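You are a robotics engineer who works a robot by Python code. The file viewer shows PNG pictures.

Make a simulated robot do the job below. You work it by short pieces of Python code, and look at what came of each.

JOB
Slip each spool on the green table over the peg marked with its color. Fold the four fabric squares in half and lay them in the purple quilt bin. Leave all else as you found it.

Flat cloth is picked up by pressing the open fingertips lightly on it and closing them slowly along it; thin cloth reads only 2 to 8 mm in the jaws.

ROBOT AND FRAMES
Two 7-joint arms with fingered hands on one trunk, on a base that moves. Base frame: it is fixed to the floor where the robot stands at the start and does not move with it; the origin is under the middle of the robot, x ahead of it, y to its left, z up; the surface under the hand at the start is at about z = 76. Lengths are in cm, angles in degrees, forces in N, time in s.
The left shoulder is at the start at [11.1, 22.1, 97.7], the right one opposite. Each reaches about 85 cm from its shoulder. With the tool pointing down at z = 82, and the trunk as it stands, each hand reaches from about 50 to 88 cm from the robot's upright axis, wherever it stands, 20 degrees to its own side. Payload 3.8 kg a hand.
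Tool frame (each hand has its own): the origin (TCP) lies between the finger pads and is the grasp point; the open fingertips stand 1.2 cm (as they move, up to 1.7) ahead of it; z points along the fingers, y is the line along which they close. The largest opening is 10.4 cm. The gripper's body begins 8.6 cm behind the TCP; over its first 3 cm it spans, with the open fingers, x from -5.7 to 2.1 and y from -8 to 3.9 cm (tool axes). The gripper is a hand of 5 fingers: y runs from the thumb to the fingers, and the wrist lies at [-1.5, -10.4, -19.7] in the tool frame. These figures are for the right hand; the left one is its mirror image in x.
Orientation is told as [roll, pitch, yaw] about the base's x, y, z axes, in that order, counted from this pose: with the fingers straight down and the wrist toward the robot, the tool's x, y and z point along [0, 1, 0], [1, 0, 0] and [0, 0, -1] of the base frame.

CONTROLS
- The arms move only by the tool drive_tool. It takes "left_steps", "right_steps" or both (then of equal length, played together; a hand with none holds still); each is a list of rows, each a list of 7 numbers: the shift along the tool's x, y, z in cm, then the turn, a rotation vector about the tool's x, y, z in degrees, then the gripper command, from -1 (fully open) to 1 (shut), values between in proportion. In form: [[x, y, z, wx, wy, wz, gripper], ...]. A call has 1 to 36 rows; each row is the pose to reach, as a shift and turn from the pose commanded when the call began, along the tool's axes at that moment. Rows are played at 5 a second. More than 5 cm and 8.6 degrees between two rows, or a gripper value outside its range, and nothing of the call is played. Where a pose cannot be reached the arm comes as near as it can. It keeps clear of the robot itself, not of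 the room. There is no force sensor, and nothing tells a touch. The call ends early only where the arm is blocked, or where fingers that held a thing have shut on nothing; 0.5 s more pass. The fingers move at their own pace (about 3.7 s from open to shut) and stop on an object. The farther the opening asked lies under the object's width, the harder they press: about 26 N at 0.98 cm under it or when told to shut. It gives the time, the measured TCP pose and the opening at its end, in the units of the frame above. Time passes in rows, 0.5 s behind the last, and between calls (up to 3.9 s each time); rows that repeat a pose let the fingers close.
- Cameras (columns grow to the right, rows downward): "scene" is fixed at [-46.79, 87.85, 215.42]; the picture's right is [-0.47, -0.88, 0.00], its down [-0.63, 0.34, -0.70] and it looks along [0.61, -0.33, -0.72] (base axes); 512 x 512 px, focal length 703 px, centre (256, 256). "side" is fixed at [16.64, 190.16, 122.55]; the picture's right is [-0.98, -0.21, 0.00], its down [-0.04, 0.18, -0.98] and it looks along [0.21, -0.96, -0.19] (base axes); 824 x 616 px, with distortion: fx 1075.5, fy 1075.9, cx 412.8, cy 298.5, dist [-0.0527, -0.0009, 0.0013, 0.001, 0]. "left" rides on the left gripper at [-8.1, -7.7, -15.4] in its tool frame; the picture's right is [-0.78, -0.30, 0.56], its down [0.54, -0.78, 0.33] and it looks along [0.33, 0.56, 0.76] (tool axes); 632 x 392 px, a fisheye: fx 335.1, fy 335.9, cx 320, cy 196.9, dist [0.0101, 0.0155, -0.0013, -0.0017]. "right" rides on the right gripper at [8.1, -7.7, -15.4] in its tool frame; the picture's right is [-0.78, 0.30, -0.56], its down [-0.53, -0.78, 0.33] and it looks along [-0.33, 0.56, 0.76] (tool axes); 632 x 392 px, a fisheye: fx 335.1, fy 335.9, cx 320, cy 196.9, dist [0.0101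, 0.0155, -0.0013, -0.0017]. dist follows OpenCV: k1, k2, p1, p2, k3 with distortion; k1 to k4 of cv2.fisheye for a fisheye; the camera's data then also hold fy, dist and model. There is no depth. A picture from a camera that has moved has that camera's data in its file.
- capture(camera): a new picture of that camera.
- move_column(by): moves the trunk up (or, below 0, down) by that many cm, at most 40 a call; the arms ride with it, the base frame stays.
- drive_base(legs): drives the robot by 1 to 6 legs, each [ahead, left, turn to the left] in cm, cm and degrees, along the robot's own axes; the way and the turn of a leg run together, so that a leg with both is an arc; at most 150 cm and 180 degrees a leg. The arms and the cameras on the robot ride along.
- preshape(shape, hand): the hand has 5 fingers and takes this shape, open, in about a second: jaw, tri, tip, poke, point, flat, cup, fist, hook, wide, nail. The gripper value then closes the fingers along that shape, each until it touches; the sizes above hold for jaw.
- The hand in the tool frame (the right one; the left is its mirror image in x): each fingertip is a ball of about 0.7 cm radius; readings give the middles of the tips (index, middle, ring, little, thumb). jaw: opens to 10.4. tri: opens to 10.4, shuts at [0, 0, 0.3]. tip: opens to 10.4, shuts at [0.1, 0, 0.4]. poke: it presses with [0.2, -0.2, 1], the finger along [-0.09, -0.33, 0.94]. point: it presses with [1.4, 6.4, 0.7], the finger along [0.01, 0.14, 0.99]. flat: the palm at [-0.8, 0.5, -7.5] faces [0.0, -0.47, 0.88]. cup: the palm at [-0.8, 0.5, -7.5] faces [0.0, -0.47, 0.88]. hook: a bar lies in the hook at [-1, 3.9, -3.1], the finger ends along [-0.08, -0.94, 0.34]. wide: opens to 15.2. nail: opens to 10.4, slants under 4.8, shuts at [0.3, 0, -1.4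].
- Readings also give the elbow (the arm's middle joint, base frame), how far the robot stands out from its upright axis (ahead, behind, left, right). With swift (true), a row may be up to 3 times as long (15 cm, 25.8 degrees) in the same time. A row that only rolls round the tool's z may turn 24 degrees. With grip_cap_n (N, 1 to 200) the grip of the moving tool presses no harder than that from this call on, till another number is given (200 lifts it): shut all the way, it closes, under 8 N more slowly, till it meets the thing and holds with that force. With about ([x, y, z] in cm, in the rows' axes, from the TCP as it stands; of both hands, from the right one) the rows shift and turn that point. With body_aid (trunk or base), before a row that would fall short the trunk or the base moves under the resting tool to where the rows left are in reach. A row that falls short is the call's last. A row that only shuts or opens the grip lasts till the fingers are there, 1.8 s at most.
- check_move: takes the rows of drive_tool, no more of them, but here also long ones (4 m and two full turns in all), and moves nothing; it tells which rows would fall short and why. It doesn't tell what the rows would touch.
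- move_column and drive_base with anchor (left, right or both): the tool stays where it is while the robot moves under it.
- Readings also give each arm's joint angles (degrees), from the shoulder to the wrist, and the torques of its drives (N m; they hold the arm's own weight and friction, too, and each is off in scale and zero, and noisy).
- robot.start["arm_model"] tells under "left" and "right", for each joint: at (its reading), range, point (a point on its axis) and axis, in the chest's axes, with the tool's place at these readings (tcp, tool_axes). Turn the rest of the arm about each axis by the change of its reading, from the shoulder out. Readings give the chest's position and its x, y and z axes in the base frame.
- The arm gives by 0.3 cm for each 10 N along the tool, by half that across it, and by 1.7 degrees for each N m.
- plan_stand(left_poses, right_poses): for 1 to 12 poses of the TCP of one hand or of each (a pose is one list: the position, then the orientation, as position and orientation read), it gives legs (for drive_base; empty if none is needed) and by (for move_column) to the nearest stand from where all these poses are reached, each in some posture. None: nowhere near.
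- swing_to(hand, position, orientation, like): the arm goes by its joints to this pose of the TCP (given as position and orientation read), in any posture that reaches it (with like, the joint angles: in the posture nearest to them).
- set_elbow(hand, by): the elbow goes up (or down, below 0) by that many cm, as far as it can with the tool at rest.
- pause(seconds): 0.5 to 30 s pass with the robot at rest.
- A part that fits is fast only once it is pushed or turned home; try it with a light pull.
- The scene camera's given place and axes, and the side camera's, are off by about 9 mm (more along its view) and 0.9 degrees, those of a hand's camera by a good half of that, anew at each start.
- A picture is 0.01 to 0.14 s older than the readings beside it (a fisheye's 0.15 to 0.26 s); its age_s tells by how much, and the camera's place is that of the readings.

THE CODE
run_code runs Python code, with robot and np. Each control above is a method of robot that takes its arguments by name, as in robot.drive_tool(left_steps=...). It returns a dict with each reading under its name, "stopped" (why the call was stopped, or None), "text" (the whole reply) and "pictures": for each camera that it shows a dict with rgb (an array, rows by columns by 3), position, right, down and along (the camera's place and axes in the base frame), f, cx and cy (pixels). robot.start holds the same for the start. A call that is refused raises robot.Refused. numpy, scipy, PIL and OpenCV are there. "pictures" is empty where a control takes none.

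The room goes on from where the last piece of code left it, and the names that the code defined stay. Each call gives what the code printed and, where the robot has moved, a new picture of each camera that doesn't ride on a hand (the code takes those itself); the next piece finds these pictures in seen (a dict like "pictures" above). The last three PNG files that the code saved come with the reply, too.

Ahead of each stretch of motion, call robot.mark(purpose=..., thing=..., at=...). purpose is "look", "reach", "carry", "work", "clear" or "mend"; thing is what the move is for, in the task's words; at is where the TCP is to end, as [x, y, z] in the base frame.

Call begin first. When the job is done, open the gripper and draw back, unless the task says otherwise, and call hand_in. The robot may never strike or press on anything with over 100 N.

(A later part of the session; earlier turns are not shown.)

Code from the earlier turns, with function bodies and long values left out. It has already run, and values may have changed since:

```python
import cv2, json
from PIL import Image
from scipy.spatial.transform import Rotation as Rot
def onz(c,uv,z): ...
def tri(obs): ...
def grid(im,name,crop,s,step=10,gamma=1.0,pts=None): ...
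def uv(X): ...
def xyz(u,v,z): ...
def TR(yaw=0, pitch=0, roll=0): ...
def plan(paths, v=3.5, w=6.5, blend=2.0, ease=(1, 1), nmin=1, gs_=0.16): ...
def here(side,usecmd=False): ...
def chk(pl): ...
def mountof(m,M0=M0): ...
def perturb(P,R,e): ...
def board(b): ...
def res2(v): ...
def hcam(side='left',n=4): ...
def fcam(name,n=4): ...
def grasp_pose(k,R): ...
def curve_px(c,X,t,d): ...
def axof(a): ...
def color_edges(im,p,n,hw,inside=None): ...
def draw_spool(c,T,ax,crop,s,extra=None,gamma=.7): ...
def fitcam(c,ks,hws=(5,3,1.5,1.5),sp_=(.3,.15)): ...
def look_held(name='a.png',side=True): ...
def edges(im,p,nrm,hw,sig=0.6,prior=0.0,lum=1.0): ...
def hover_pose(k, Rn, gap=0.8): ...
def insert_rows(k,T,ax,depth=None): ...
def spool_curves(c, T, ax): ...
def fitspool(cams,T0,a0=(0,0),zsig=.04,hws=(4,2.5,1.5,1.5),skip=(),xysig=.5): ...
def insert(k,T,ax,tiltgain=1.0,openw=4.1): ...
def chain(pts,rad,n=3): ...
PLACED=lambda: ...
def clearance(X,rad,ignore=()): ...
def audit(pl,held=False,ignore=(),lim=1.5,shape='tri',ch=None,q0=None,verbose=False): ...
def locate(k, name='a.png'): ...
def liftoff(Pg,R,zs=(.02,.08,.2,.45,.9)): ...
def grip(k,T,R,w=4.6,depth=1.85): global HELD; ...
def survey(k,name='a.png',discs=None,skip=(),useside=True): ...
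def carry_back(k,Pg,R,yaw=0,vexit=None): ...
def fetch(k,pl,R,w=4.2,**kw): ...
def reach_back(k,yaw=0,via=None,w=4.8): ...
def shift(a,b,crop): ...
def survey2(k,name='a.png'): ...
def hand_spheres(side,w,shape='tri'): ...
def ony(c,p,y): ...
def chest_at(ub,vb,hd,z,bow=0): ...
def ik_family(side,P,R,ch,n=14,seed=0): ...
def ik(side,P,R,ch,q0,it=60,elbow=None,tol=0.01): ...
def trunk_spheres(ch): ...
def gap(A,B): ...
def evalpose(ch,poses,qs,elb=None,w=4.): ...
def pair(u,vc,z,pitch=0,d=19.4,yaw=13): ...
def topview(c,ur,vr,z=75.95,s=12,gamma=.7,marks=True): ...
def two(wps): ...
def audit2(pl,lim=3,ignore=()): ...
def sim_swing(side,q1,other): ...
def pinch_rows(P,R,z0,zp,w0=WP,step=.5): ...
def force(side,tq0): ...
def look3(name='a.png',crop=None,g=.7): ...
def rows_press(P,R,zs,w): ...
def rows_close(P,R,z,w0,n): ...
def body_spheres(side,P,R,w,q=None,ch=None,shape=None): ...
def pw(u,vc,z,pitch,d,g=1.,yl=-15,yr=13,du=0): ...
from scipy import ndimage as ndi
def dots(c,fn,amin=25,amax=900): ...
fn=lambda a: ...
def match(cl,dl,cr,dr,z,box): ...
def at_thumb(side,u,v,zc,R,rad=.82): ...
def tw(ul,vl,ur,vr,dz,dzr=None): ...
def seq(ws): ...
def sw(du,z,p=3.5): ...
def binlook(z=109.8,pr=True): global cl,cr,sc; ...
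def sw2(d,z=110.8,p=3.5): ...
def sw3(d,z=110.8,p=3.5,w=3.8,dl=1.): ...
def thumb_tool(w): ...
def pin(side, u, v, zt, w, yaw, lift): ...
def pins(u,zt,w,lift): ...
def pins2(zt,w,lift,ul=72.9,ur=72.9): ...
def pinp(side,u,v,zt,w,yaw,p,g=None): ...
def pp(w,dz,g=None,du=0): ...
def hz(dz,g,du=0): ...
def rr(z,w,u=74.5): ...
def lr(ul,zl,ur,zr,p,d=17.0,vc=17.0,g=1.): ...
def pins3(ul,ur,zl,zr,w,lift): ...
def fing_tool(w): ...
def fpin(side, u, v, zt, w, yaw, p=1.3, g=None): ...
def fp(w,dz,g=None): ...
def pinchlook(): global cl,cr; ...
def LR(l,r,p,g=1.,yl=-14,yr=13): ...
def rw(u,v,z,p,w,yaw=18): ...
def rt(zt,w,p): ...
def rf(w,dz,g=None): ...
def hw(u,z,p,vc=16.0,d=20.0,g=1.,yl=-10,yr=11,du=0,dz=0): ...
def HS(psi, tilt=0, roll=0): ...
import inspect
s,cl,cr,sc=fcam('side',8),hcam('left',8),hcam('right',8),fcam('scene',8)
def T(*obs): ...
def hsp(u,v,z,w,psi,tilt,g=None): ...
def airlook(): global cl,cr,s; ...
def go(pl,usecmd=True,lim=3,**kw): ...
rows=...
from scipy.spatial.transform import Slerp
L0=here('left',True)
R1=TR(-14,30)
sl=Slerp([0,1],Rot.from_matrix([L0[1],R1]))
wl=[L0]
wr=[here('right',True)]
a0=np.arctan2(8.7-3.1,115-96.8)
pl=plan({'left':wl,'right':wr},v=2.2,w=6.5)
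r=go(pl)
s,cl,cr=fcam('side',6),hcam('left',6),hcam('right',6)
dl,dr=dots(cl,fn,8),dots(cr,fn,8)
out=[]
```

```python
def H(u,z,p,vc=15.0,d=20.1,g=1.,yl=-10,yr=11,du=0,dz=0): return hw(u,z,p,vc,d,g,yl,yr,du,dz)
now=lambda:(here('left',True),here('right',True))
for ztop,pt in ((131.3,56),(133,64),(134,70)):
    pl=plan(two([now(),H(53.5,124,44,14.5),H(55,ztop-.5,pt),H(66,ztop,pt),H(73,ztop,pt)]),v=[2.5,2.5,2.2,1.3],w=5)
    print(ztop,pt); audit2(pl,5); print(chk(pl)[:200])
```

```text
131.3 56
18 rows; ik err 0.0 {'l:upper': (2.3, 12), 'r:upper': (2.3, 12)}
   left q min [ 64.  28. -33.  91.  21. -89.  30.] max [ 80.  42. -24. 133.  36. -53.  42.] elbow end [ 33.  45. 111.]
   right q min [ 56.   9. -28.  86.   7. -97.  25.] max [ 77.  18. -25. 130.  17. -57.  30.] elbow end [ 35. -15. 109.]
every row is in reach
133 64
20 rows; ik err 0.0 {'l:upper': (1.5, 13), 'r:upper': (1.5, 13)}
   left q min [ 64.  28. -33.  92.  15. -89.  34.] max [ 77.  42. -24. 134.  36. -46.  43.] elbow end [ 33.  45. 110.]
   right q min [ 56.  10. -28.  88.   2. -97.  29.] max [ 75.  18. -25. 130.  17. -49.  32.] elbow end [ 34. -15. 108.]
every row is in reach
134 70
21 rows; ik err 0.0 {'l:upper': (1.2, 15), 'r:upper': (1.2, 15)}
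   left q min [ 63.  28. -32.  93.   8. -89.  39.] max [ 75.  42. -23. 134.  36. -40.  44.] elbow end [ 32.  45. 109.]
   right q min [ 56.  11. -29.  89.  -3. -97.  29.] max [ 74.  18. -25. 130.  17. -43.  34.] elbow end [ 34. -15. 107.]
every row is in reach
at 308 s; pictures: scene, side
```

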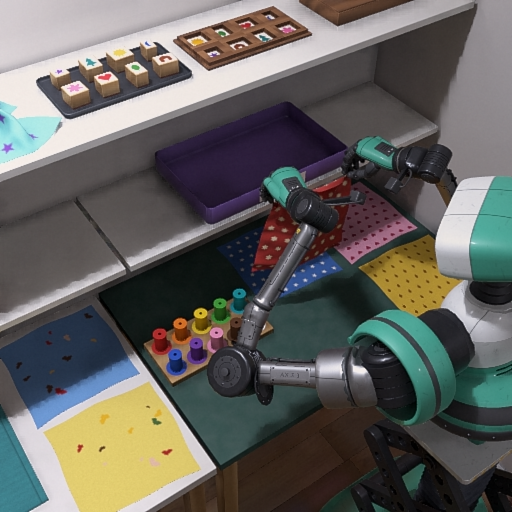

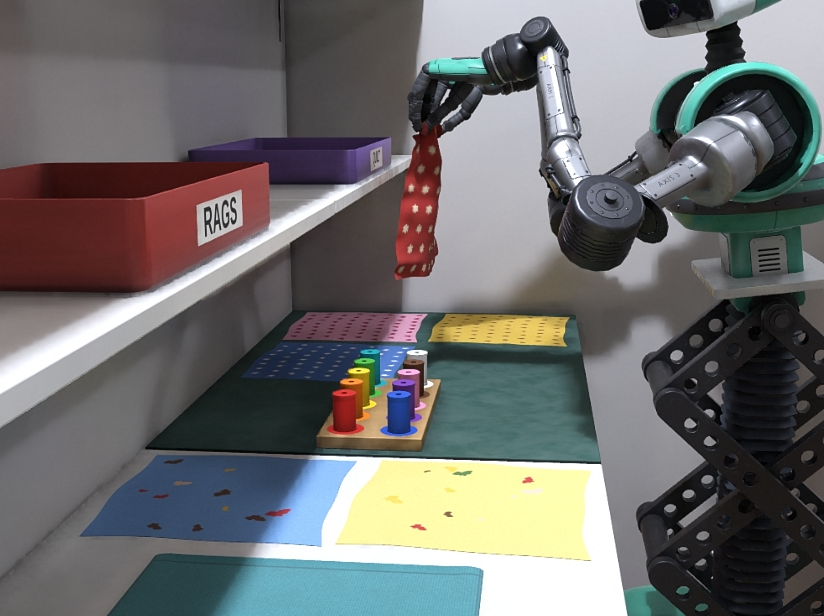

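```python
robot.mark(purpose='carry',thing='red fabric square',at=list(xyz(73,15,131)))
pl=plan(two([now(),H(53.5,124,44,14.5),H(55,130.3,56),H(66,131,56),H(73,131,56)]),v=[2.5,2.5,2.2,1.3],w=5)
r=go(pl)
def binlook2(crop=(170,0,420,200)):
    global s,cl,cr,sc
    s,cl,cr=look3('a.png',crop=(crop[0],crop[1],crop[0]+220,crop[1]+196)); sc=fcam('scene',6)
    grid(sc['rgb'],'b.png',(150,80,360,230),6,gamma=.6,step=10)
if r: binlook2()
```

```text
18 rows; ik err 0.0 {'l:upper': (2.6, 12), 'r:upper': (2.6, 12)}
   left q min [ 64.  28. -33.  91.  21. -89.  30.] max [ 79.  42. -24. 133.  36. -53.  42.] elbow end [ 33.  45. 110.]
   right q min [ 56.  10. -28.  87.   6. -97.  25.] max [ 77.  18. -25. 130.  17. -57.  30.] elbow end [ 35. -15. 109.]
t 311.9 stopped: None
  left uvz [ 72.89  24.95 131.17] ori [0.2, -56.3, -4.3] w 0.0 elbow [ 33.   45.1 110.4] q [78.9, 27.7, -32.6, 91.2, 21.1, -53.2, 29.8]
  right uvz [ 72.93   4.99 131.08] ori [-0.2, -55.7, 17.1] w 0.27 elbow [ 34.7 -15.9 109.7] q [78.9, 12.2, -31.1, 86.7, 10.2, -56.7, 28.4]
at 312 s; pictures: scene, side, a.png, b.png
```

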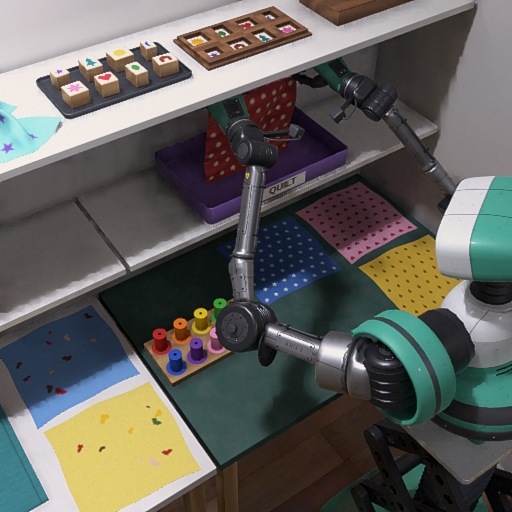

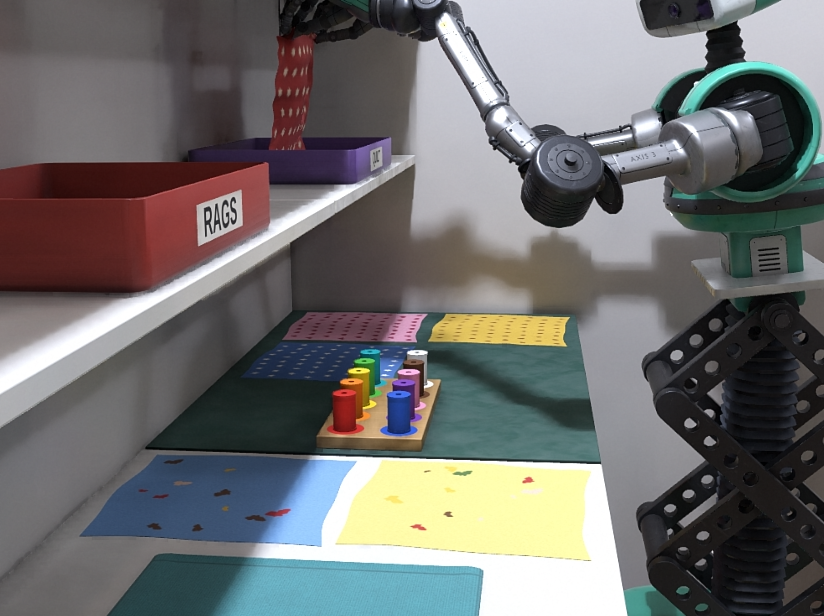

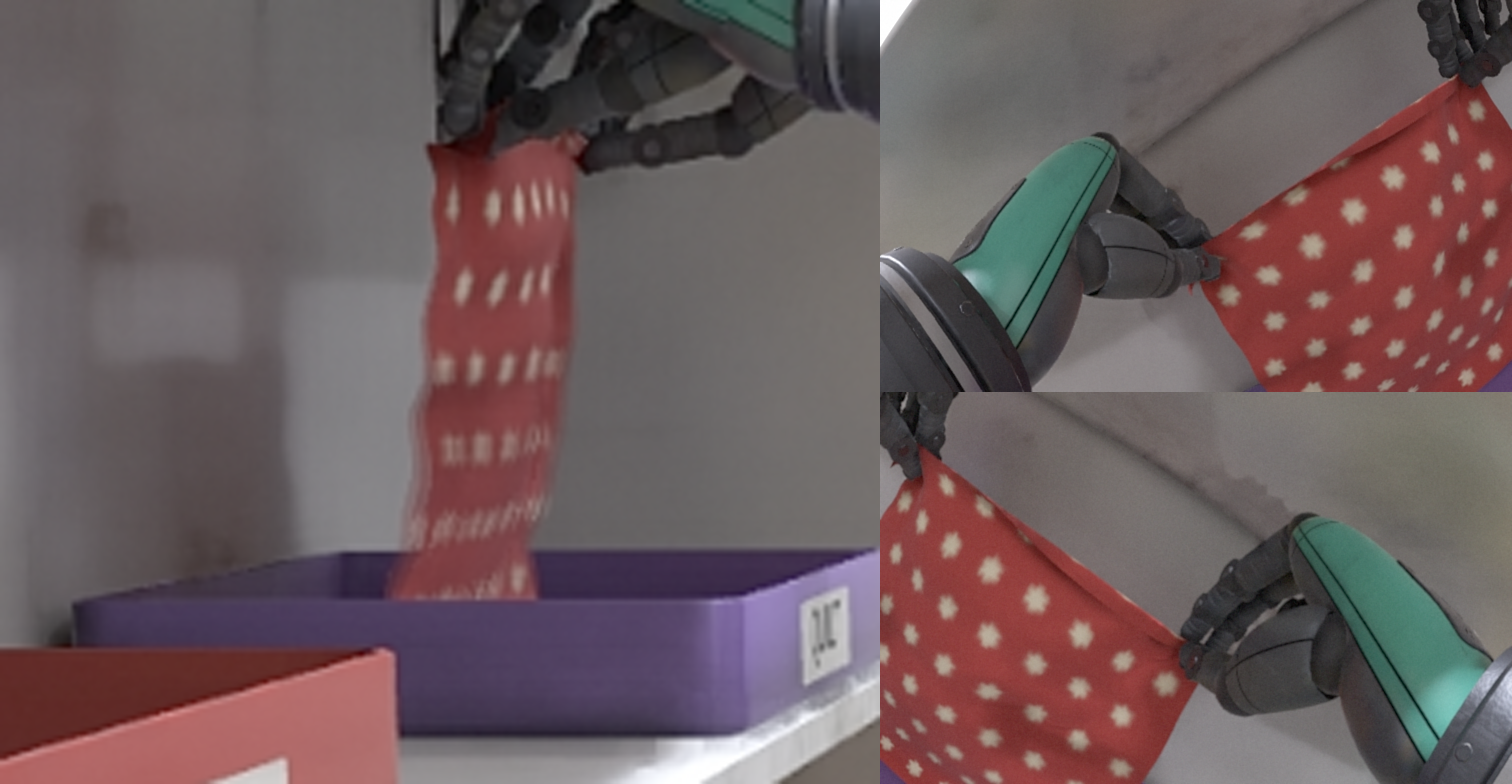

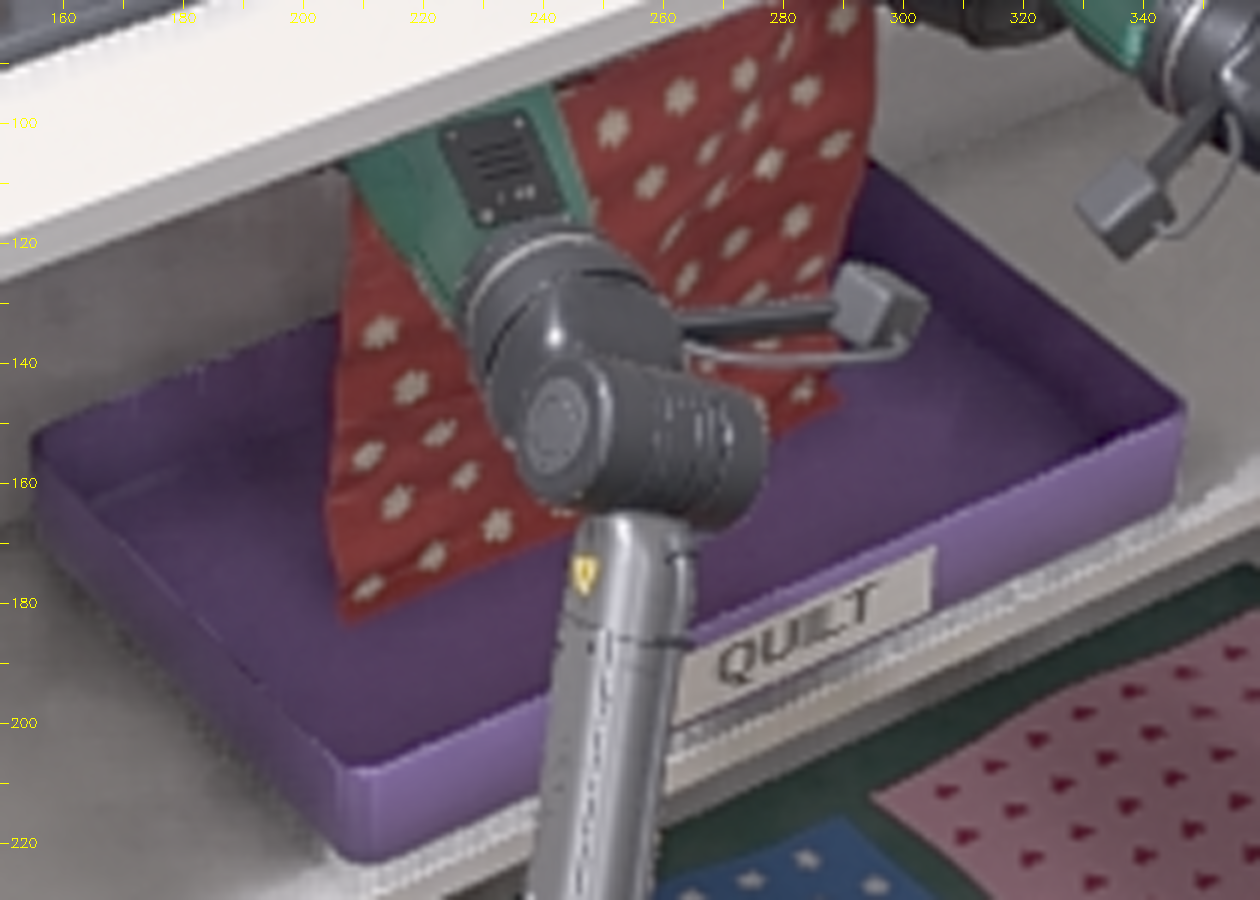

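```python
sc=fcam('scene',6)
print(uv(onz(sc,[(207,183.5),(289.5,146),(245,169),(278,152)],109.3)).round(1))
print('bin corners rim',uv(onz(sc,[(208,207.5),(347,147),(154.5,154)],113.8)).round(1))
Image.fromarray(topview(sc,(58,90),(-6,38),z=109.3,s=20,gamma=.6)).save('c.png')
```

```text
[[ 74.4  28.2 109.3]
 [ 75.2   3.4 109.3]
 [ 73.9  17.7 109.3]
 [ 74.8   7.2 109.3]]
bin corners rim [[ 62.6  35.  113.8]
 [ 62.5  -4.1 113.8]
 [ 85.8  35.4 113.8]]
at 313 s; pictures: c.png
```

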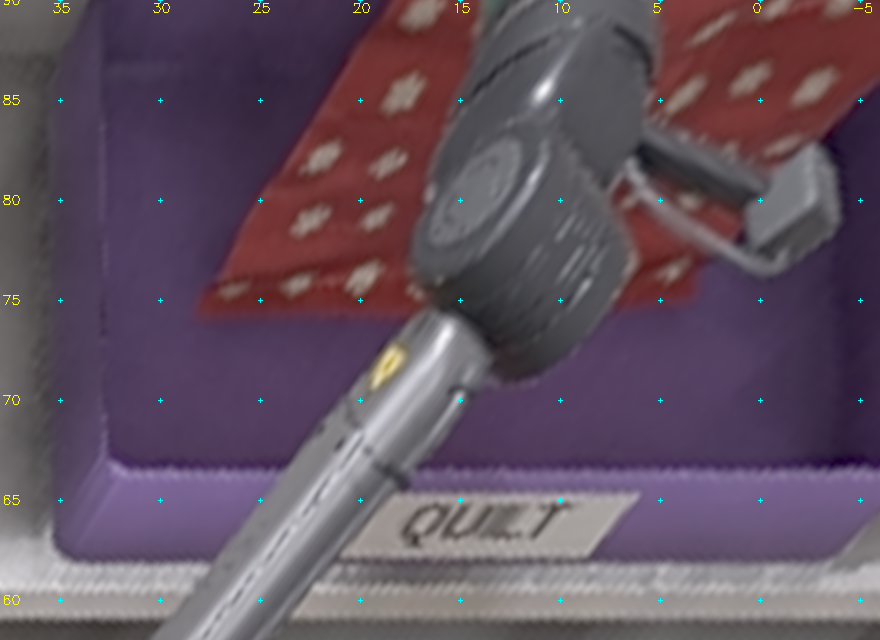

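```python
robot.mark(purpose='carry',thing='red fabric square',at=list(xyz(71.5,15,130)))
pl=plan(two([now(),H(71.5,132.3,64),H(67.3,132.4,65),H(69.5,131.5,60),H(72,129.3,52)]),v=[.8,.8,.7,.9],w=4,blend=.8)
r=go(pl)
def sclook(z=109.3):
    global sc
    sc=fcam('scene',6); Image.fromarray(topview(sc,(58,90),(-6,38),z=z,s=20,gamma=.6)).save('c.png')
if r: binlook2(); sclook()
```

```text
15 rows; ik err 0.0 {'l:upper': (2.2, 3), 'r:upper': (2.2, 3)}
   left q min [ 71.  28. -33.  92.  13. -58.  29.] max [ 78.  32. -29. 106.  24. -48.  36.] elbow end [ 33.  46. 110.]
   right q min [ 71.  13. -31.  88.   2. -61.  28.] max [ 78.  15. -30. 102.  12. -51.  33.] elbow end [ 34. -16. 109.]
t 316.8 stopped: None
  left uvz [ 71.89  24.98 129.41] ori [-0.2, -52.5, -4.2] w 0.0 elbow [ 32.7  45.8 110.1] q [78.2, 29.1, -32.9, 93.6, 23.7, -57.2, 29.8]
  right uvz [ 71.99   4.98 129.33] ori [-0.1, -52.0, 17.0] w 0.27 elbow [ 34.5 -16.  109. ] q [77.6, 12.3, -30.5, 89.0, 11.7, -61.3, 27.2]
at 317 s; pictures: scene, side, a.png, b.png, c.png
```

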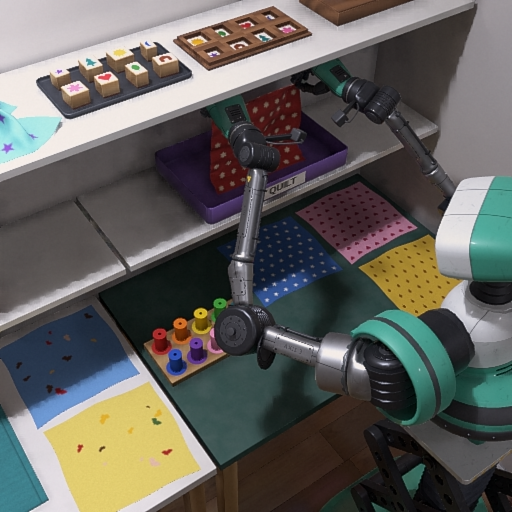

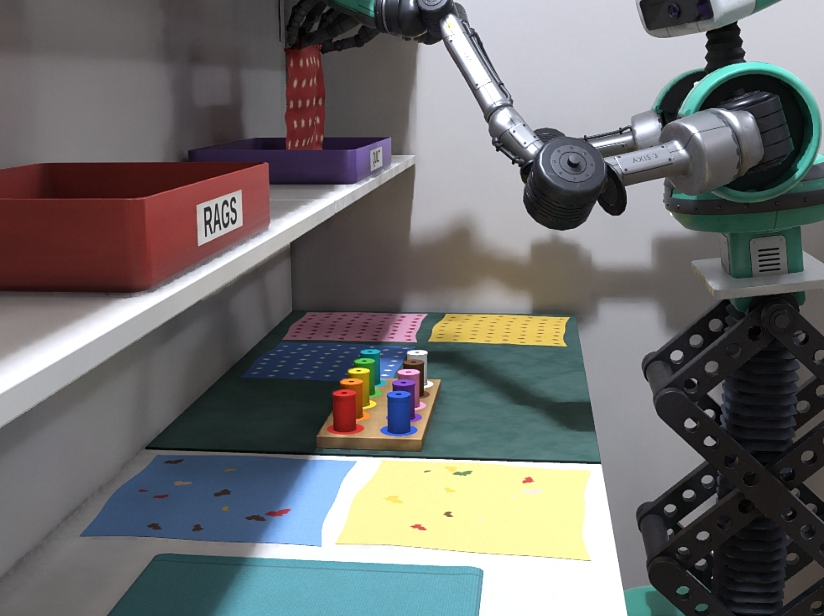

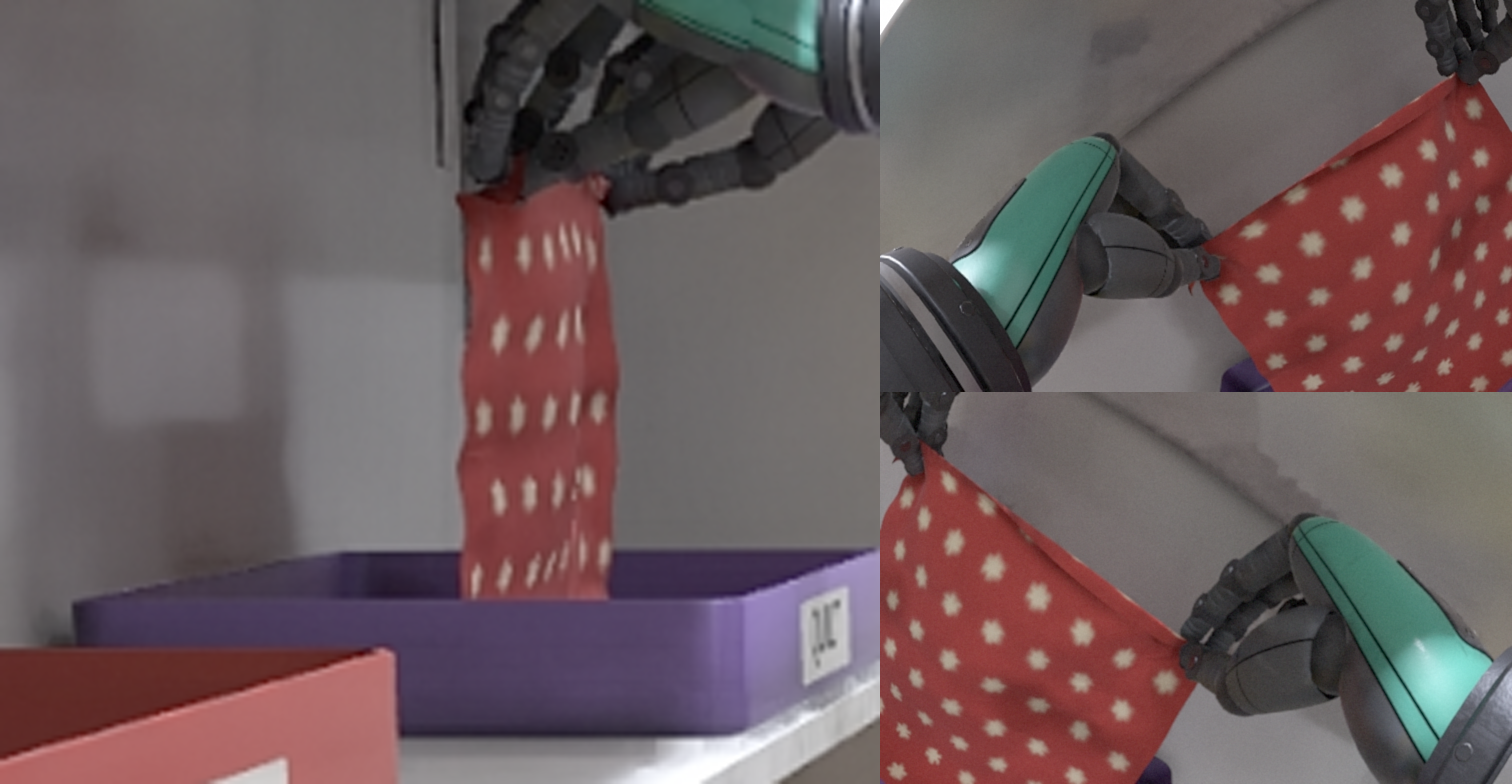

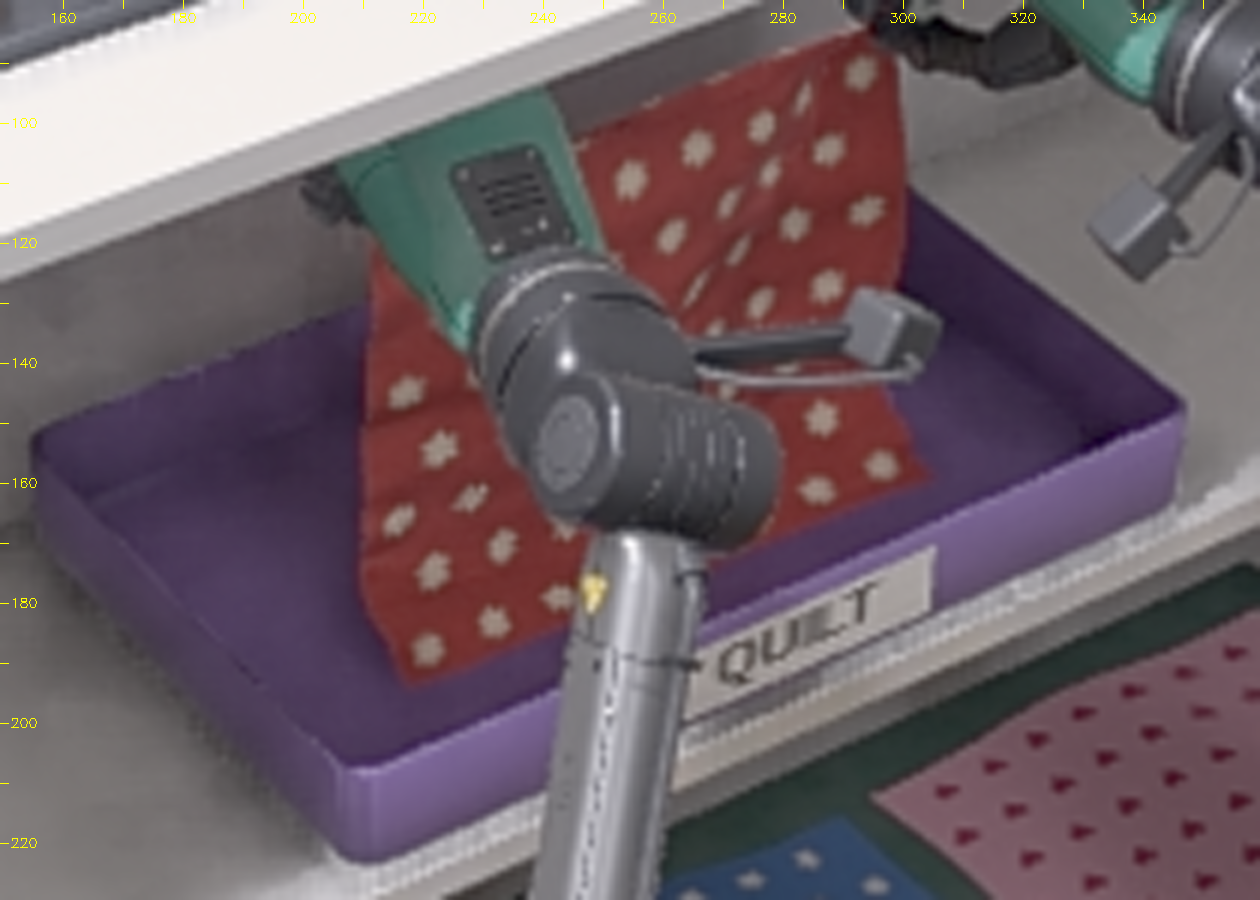

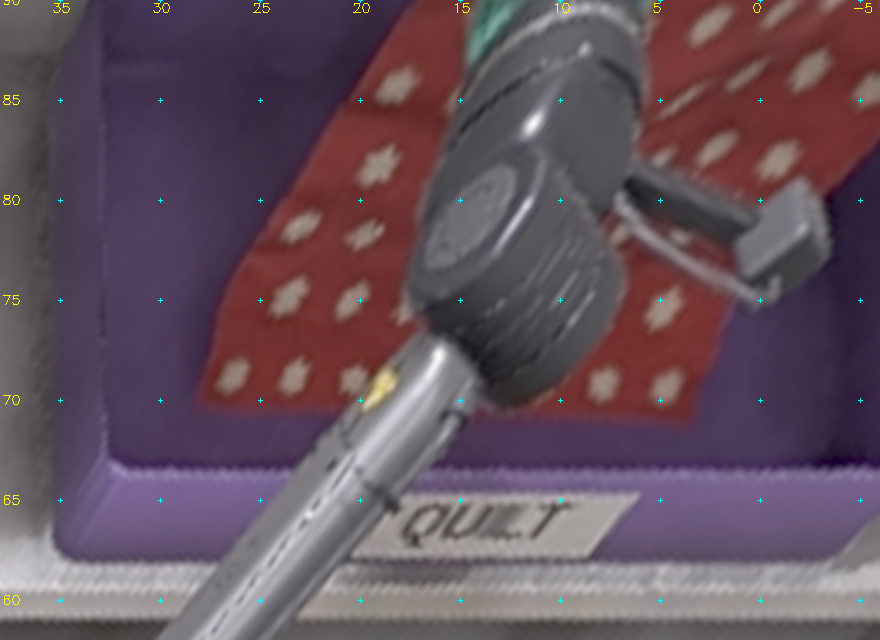

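```python
robot.mark(purpose='work',thing='red fabric square',at=list(xyz(81,15,120)))
pl=plan(two([now(),H(76.5,125.6,42,du=.3),H(80.6,121.6,34,du=.6),H(81.0,119.9,30,du=.6)]),v=[1.5,1.5,1.0],w=4,blend=1)
r=go(pl)
def ptcloud(fnn,box,amin=8,emax=1.5):
    dl,dr=dots(cl,fnn,amin),dots(cr,fnn,amin); out=[]
    for a in dl:
        for b in dr:
            X,e=tri([(cl,a),(cr,b)]); x=uv(X)
            if box[0]<x[0]<box[1] and box[2]<x[1]<box[3] and box[4]<x[2]<box[5] and np.abs(e).max()<emax: out.append(np.r_[x,np.abs(e).max()])
    return np.array(out)
if r: binlook2((170,20)); sclook()
```

```text
11 rows; ik err 0.0 {'l:back': (2.9, 10)}
   left q min [ 79.  15. -39.  52.  24. -58.  13.] max [ 91.  28. -34.  91.  36. -56.  29.] elbow end [ 36.  39. 116.]
   right q min [ 78.   2. -32.  48.  13. -61.  15.] max [ 91.  12. -31.  87.  24. -58.  27.] elbow end [ 36. -11. 116.]
t 319.8 stopped: None
  left uvz [ 81.23  24.92 120.07] ori [-0.2, -30.3, -4.0] w 0.0 elbow [ 35.7  38.8 115.5] q [90.9, 15.2, -38.3, 53.0, 35.6, -57.2, 13.0]
  right uvz [ 80.59   4.9  119.89] ori [0.1, -29.7, 16.9] w 0.27 elbow [ 35.8 -12.1 116.4] q [92.9, 5.4, -39.9, 48.5, 29.7, -57.3, 18.1]
at 320 s; pictures: scene, side, a.png, b.png, c.png
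```

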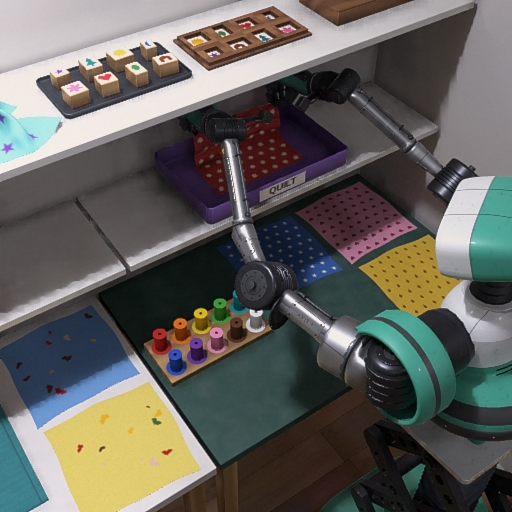

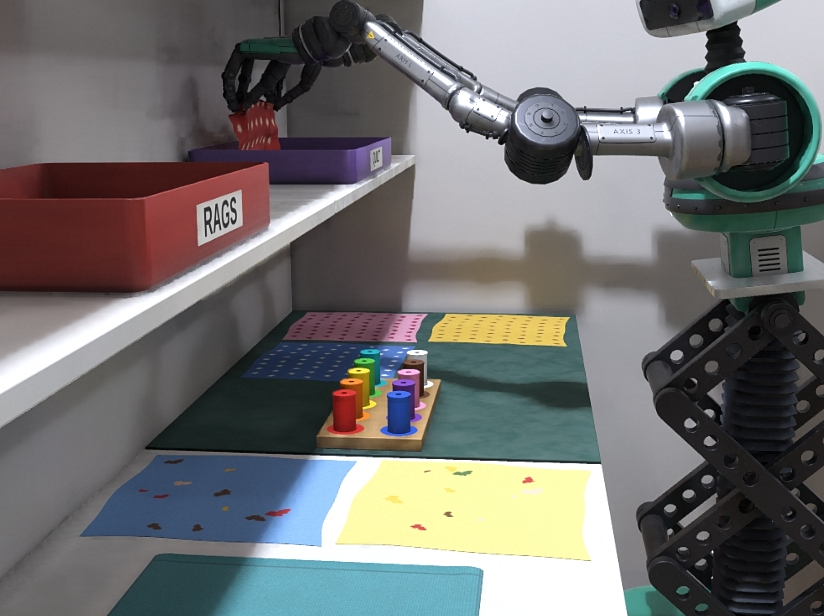

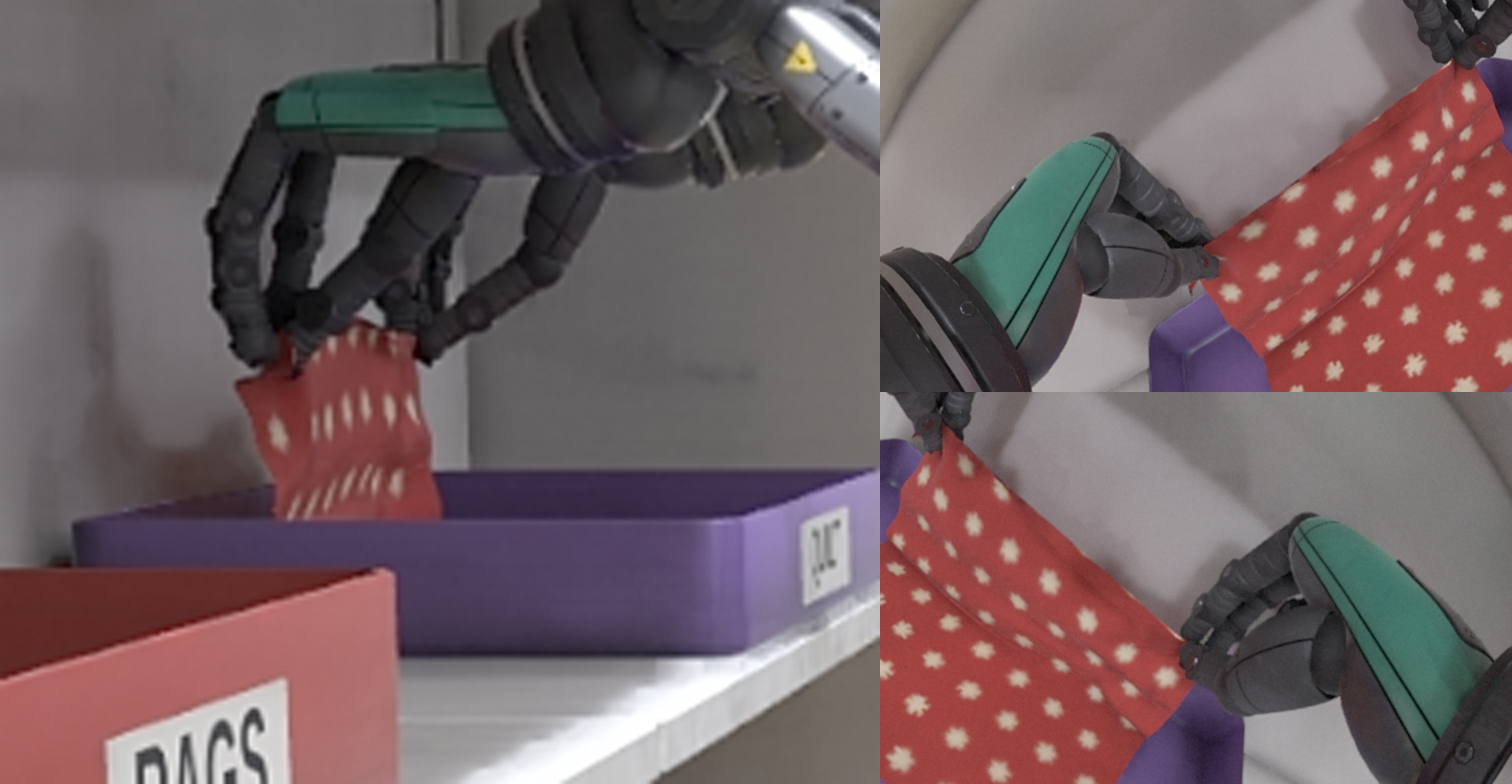

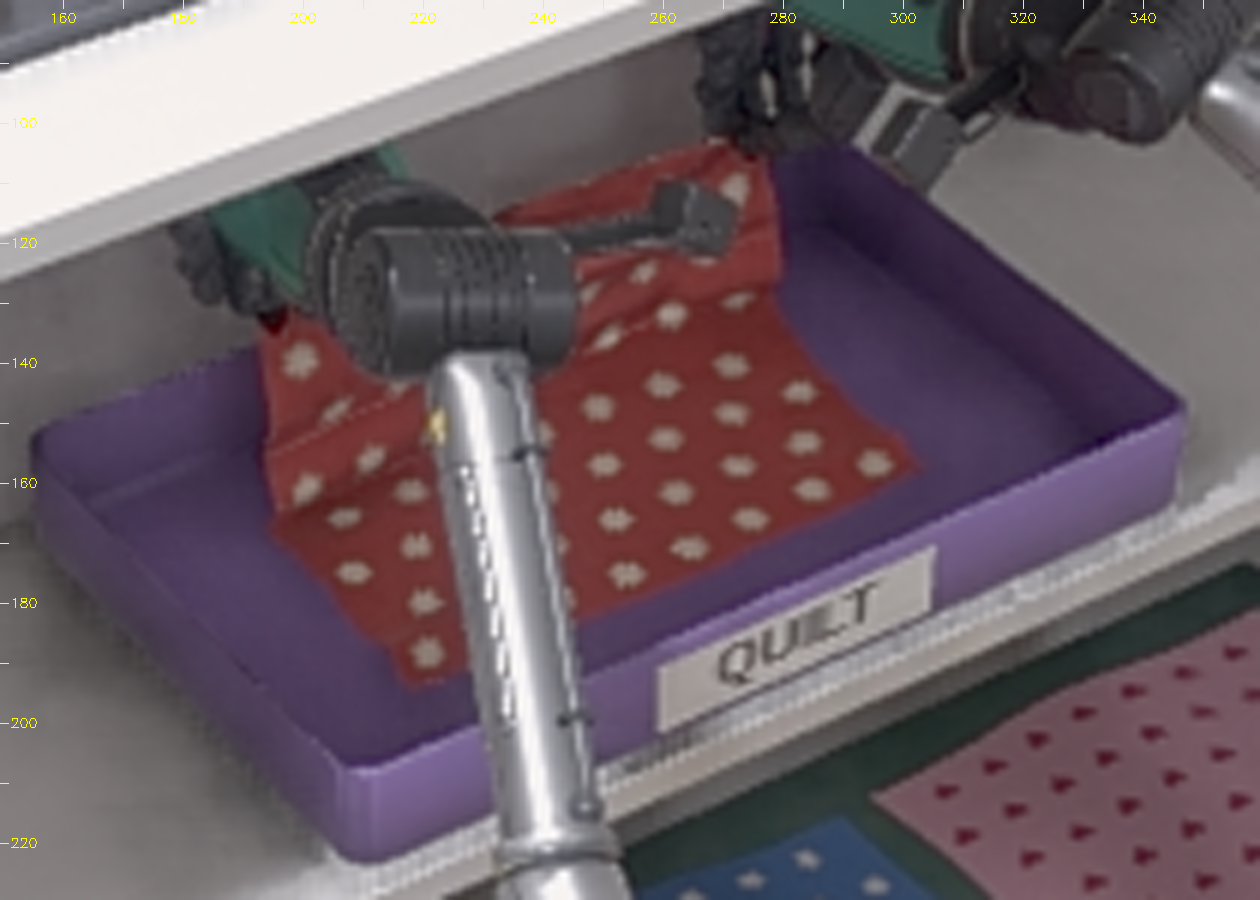

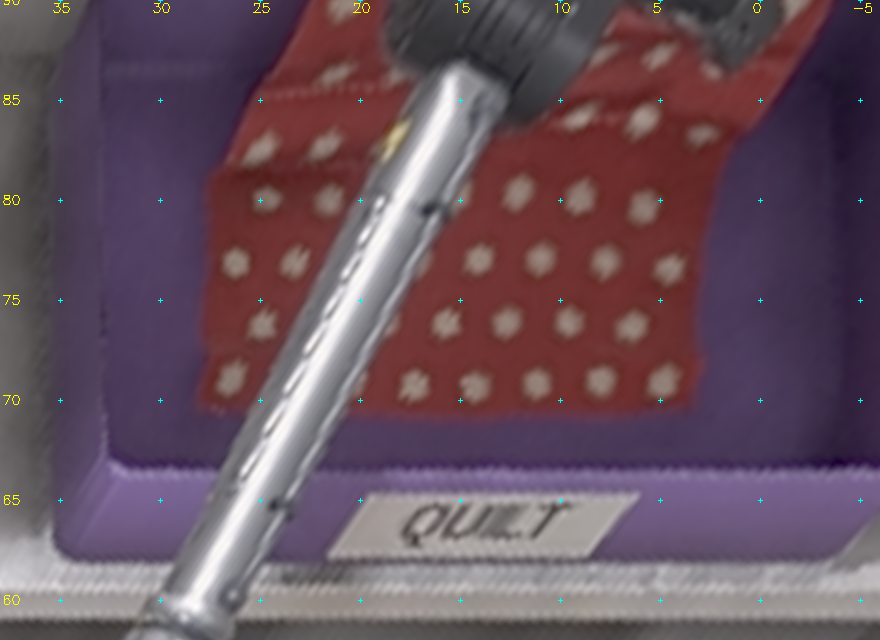

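```python
def prof(fnn,box,vbins=((0,9),(9,15),(15,21),(21,31)),amin=8,emax=1.3):
    Pc=ptcloud(fnn,box,amin,emax)
    for a,b in vbins:
        q=Pc[(Pc[:,1]>=a)&(Pc[:,1]<b)]; q=q[np.argsort(q[:,2]+.05*q[:,0])]
        print((a,b),' '.join('(%.1f,%.1f,%.1f)'%tuple(x[:3]) for x in q))
    return Pc
Pc=prof(fn,(68,84,0,30,108.3,121))
```

```text
(0, 9) (78.1,7.7,115.0) (78.1,8.9,117.2)
(9, 15) (74.3,10.5,113.8) (76.8,11.4,113.8) (76.4,9.1,114.0) (78.4,10.0,115.1) (72.7,12.2,116.7) (74.6,13.0,116.8) (71.5,13.3,118.7) (77.7,10.2,119.3) (75.7,10.8,119.5) (74.0,11.4,119.6) (77.4,12.5,119.8) (70.7,14.1,120.1) (71.9,13.3,120.3)
(15, 21) (74.0,18.8,108.7) (74.6,20.0,113.3) (72.0,16.5,113.5) (72.9,18.0,116.3) (70.8,15.1,116.5) (71.8,16.5,118.4) (70.9,15.5,120.0)
(21, 31) (77.3,23.4,108.4) (78.0,22.1,118.9) (80.8,21.8,119.4)
at 320 s; pictures: none, as the robot has not moved
```

```python
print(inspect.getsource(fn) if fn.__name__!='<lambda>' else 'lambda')
def dots2(c,kind='red',amin=8):
    a=np.asarray(c['rgb'],np.float32); a=cv2.GaussianBlur(a,(0,0),.8); S=a.sum(2)+1
    f={'red':a[...,1]/S,'blue':a[...,0]/S,'pink':-a[...,1]/S,'yellow':-np.log(S)/8}[kind]
    th=f-cv2.morphologyEx(f,cv2.MORPH_OPEN,cv2.getStructuringElement(cv2.MORPH_ELLIPSE,(29,29)))
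    lab,n=ndi.label(th>{'red':.075,'blue':.06,'pink':.05,'yellow':.05}[kind]); out=[]
    for i,sl in enumerate(ndi.find_objects(lab)):
        mm=lab[sl]==i+1
        if amin<=mm.sum()<=800:
            y,x=ndi.center_of_mass(mm); out.append((x+sl[1].start,y+sl[0].start))
    return np.array(out)
dl,dr=dots2(cl),dots2(cr)
Image.fromarray(np.hstack([grid(cl['rgb'],None,(290,30,632,392),2.4,gamma=.6,pts=dl),grid(cr['rgb'],None,(0,30,342,392),2.4,gamma=.6,pts=dr)])).save('a.png')
def cloud(dl,dr,box,emax=2.5):
    out=[]
    for a in dl:
        for b in dr:
            X,e=tri([(cl,a),(cr,b)]); x=uv(X)
            if box[0]<x[0]<box[1] and box[2]<x[1]<box[3] and box[4]<x[2]<box[5] and np.abs(e).max()<emax: out.append(np.r_[x,np.abs(e).max(),a,b])
    return np.array(out)
Pc=cloud(dl,dr,(70,85,0,30,108,121))
for x in Pc[np.argsort(Pc[:,2])]:
    if x[2]<110.5 or x[0]>79: print(x.round(1))
```

```text
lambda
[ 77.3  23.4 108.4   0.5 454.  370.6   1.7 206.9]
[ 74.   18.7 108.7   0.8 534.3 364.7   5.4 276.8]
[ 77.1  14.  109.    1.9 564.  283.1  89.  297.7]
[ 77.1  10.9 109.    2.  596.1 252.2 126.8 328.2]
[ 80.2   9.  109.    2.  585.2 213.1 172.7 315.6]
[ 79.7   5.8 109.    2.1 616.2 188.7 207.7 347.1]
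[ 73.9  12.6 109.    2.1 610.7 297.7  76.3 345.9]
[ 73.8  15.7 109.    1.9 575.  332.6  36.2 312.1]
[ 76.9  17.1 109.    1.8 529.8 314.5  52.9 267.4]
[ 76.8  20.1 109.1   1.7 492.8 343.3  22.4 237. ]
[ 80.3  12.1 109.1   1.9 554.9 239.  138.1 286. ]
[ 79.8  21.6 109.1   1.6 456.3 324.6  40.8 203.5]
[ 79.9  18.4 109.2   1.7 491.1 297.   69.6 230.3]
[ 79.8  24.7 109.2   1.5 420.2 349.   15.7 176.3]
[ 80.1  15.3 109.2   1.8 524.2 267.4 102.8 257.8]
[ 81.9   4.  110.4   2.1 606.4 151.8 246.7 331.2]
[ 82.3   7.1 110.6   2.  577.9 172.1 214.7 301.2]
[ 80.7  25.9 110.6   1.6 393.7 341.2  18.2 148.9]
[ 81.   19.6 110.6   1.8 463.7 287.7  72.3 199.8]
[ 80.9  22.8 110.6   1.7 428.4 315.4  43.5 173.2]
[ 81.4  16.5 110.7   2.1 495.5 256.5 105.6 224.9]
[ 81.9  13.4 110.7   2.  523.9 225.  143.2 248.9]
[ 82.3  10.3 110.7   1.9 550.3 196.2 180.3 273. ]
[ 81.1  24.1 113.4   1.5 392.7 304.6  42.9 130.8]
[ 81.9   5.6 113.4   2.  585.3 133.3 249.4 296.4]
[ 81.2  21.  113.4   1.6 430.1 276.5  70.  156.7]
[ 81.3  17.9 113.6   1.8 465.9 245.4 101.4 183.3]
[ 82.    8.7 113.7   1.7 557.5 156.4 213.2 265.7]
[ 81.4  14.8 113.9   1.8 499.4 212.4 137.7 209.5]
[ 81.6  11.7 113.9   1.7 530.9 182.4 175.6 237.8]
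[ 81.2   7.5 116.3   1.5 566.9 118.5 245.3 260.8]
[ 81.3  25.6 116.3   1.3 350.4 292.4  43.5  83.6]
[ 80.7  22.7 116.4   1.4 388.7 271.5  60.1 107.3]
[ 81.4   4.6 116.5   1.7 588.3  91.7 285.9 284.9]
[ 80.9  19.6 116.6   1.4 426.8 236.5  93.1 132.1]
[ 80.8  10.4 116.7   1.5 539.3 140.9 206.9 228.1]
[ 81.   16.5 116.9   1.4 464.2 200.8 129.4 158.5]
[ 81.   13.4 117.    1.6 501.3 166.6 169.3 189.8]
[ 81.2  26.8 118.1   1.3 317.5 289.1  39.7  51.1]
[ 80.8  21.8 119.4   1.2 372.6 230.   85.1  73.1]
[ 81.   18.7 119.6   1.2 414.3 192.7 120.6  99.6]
at 320 s; pictures: a.png
```

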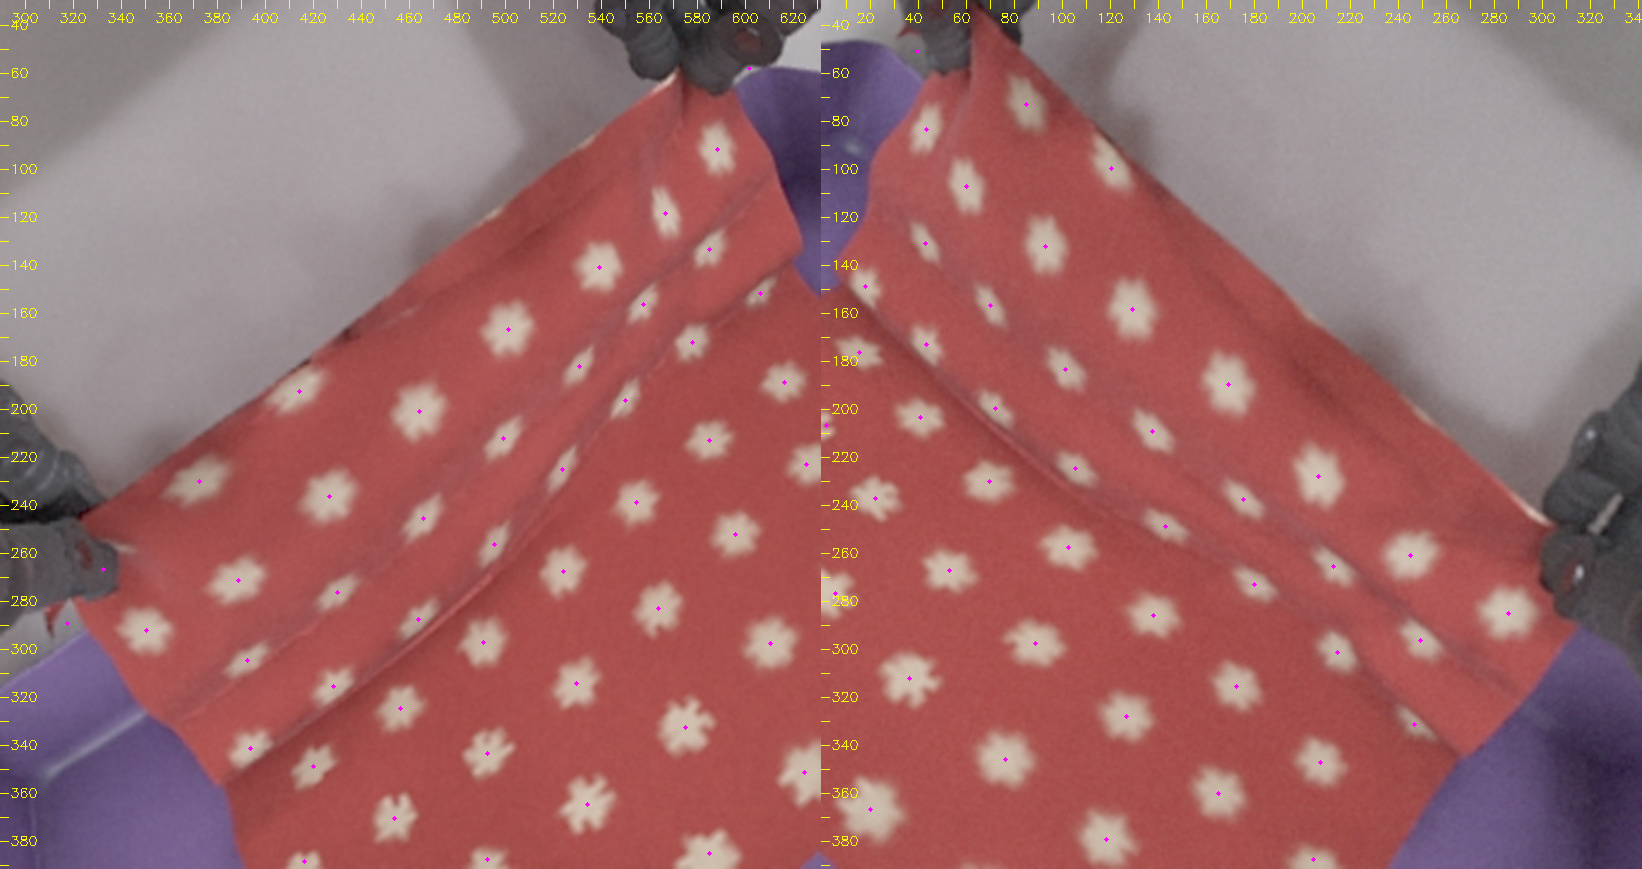

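```python
robot.mark(purpose='work',thing='red fabric square',at=list(xyz(75.5,15,114.7)))
pl=plan(two([now(),H(79,118.3,24,du=.4),H(75.5,114.8,14,du=.3)]),v=[1.2,1.2],w=4,blend=1)
r=go(pl)
def cloudlook(kind,box,zs=None,emax=2.6):
    global dl,dr,Pc
    dl,dr=dots2(cl,kind),dots2(cr,kind); Pc=cloud(dl,dr,box,emax)
    Image.fromarray(np.hstack([grid(cl['rgb'],None,(290,30,632,392),2.4,gamma=.6,pts=dl),grid(cr['rgb'],None,(0,30,342,392),2.4,gamma=.6,pts=dr)])).save('a.png')
    for x in Pc[np.argsort(Pc[:,2])]:
        if zs is None or zs(x): print('(%.1f %.1f %.1f)'%tuple(x[:3]),end=' ')
if r:
    binlook2((170,20)); sclook(); cloudlook('red',(68,84,0,30,108.5,117),lambda x:x[2]<109.6 or x[0]+1.2*(x[2]-109)>79.5)
```

```text
8 rows; ik err 0.0 {}
   left q min [ 88.  15. -39.  53.  36. -75.  13.] max [ 91.  18. -38.  60.  40. -59.  15.] elbow end [ 35.  40. 114.]
   right q min [ 90.   5. -40.  49.  30. -75.  18.] max [ 93.   7. -40.  55.  34. -58.  19.] elbow end [ 36. -13. 115.]
t 322.2 stopped: None
  left uvz [ 75.61  24.92 114.94] ori [-0.1, -14.0, -4.2] w 0.0 elbow [ 35.4  39.9 114.2] q [88.3, 17.5, -38.9, 60.6, 39.4, -75.6, 14.7]
  right uvz [ 75.29   4.92 114.86] ori [0.0, -13.9, 16.8] w 0.27 elbow [ 35.8 -12.8 115.1] q [90.2, 6.7, -40.1, 55.3, 33.5, -75.3, 19.0]
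(81.5 9.6 108.7) (74.0 9.6 108.8) (74.0 12.7 108.9) (70.9 11.2 108.9) (70.7 14.2 108.9) (81.1 18.7 108.9) (73.9 15.8 108.9) (70.7 17.4 108.9) (73.9 18.9 108.9) (76.4 23.4 108.9) (73.8 21.9 109.0) (73.6 6.4 109.0) (73.7 25.0 109.0) (70.9 8.0 109.0) (70.9 23.7 109.0) (70.8 20.5 109.0) (75.9 4.6 109.0) (81.1 3.5 109.3) (80.6 13.6 109.7) (79.5 7.3 110.7) (75.5 21.8 114.3) (74.8 24.9 114.4) (75.9 9.7 114.4) (75.5 18.8 114.4) (75.8 7.9 114.6) (75.7 12.5 114.7) (72.7 21.9 114.9) (75.4 15.8 115.1) (72.6 8.1 115.2) (72.5 10.3 115.2) (72.5 19.5 115.4) (72.4 17.1 115.6) (72.3 12.6 115.8) (72.3 14.8 115.9) (74.6 15.4 115.9) (73.5 9.8 116.9) (70.9 19.8 116.9)
at 322 s; pictures: scene, side, b.png, c.png, a.png
```

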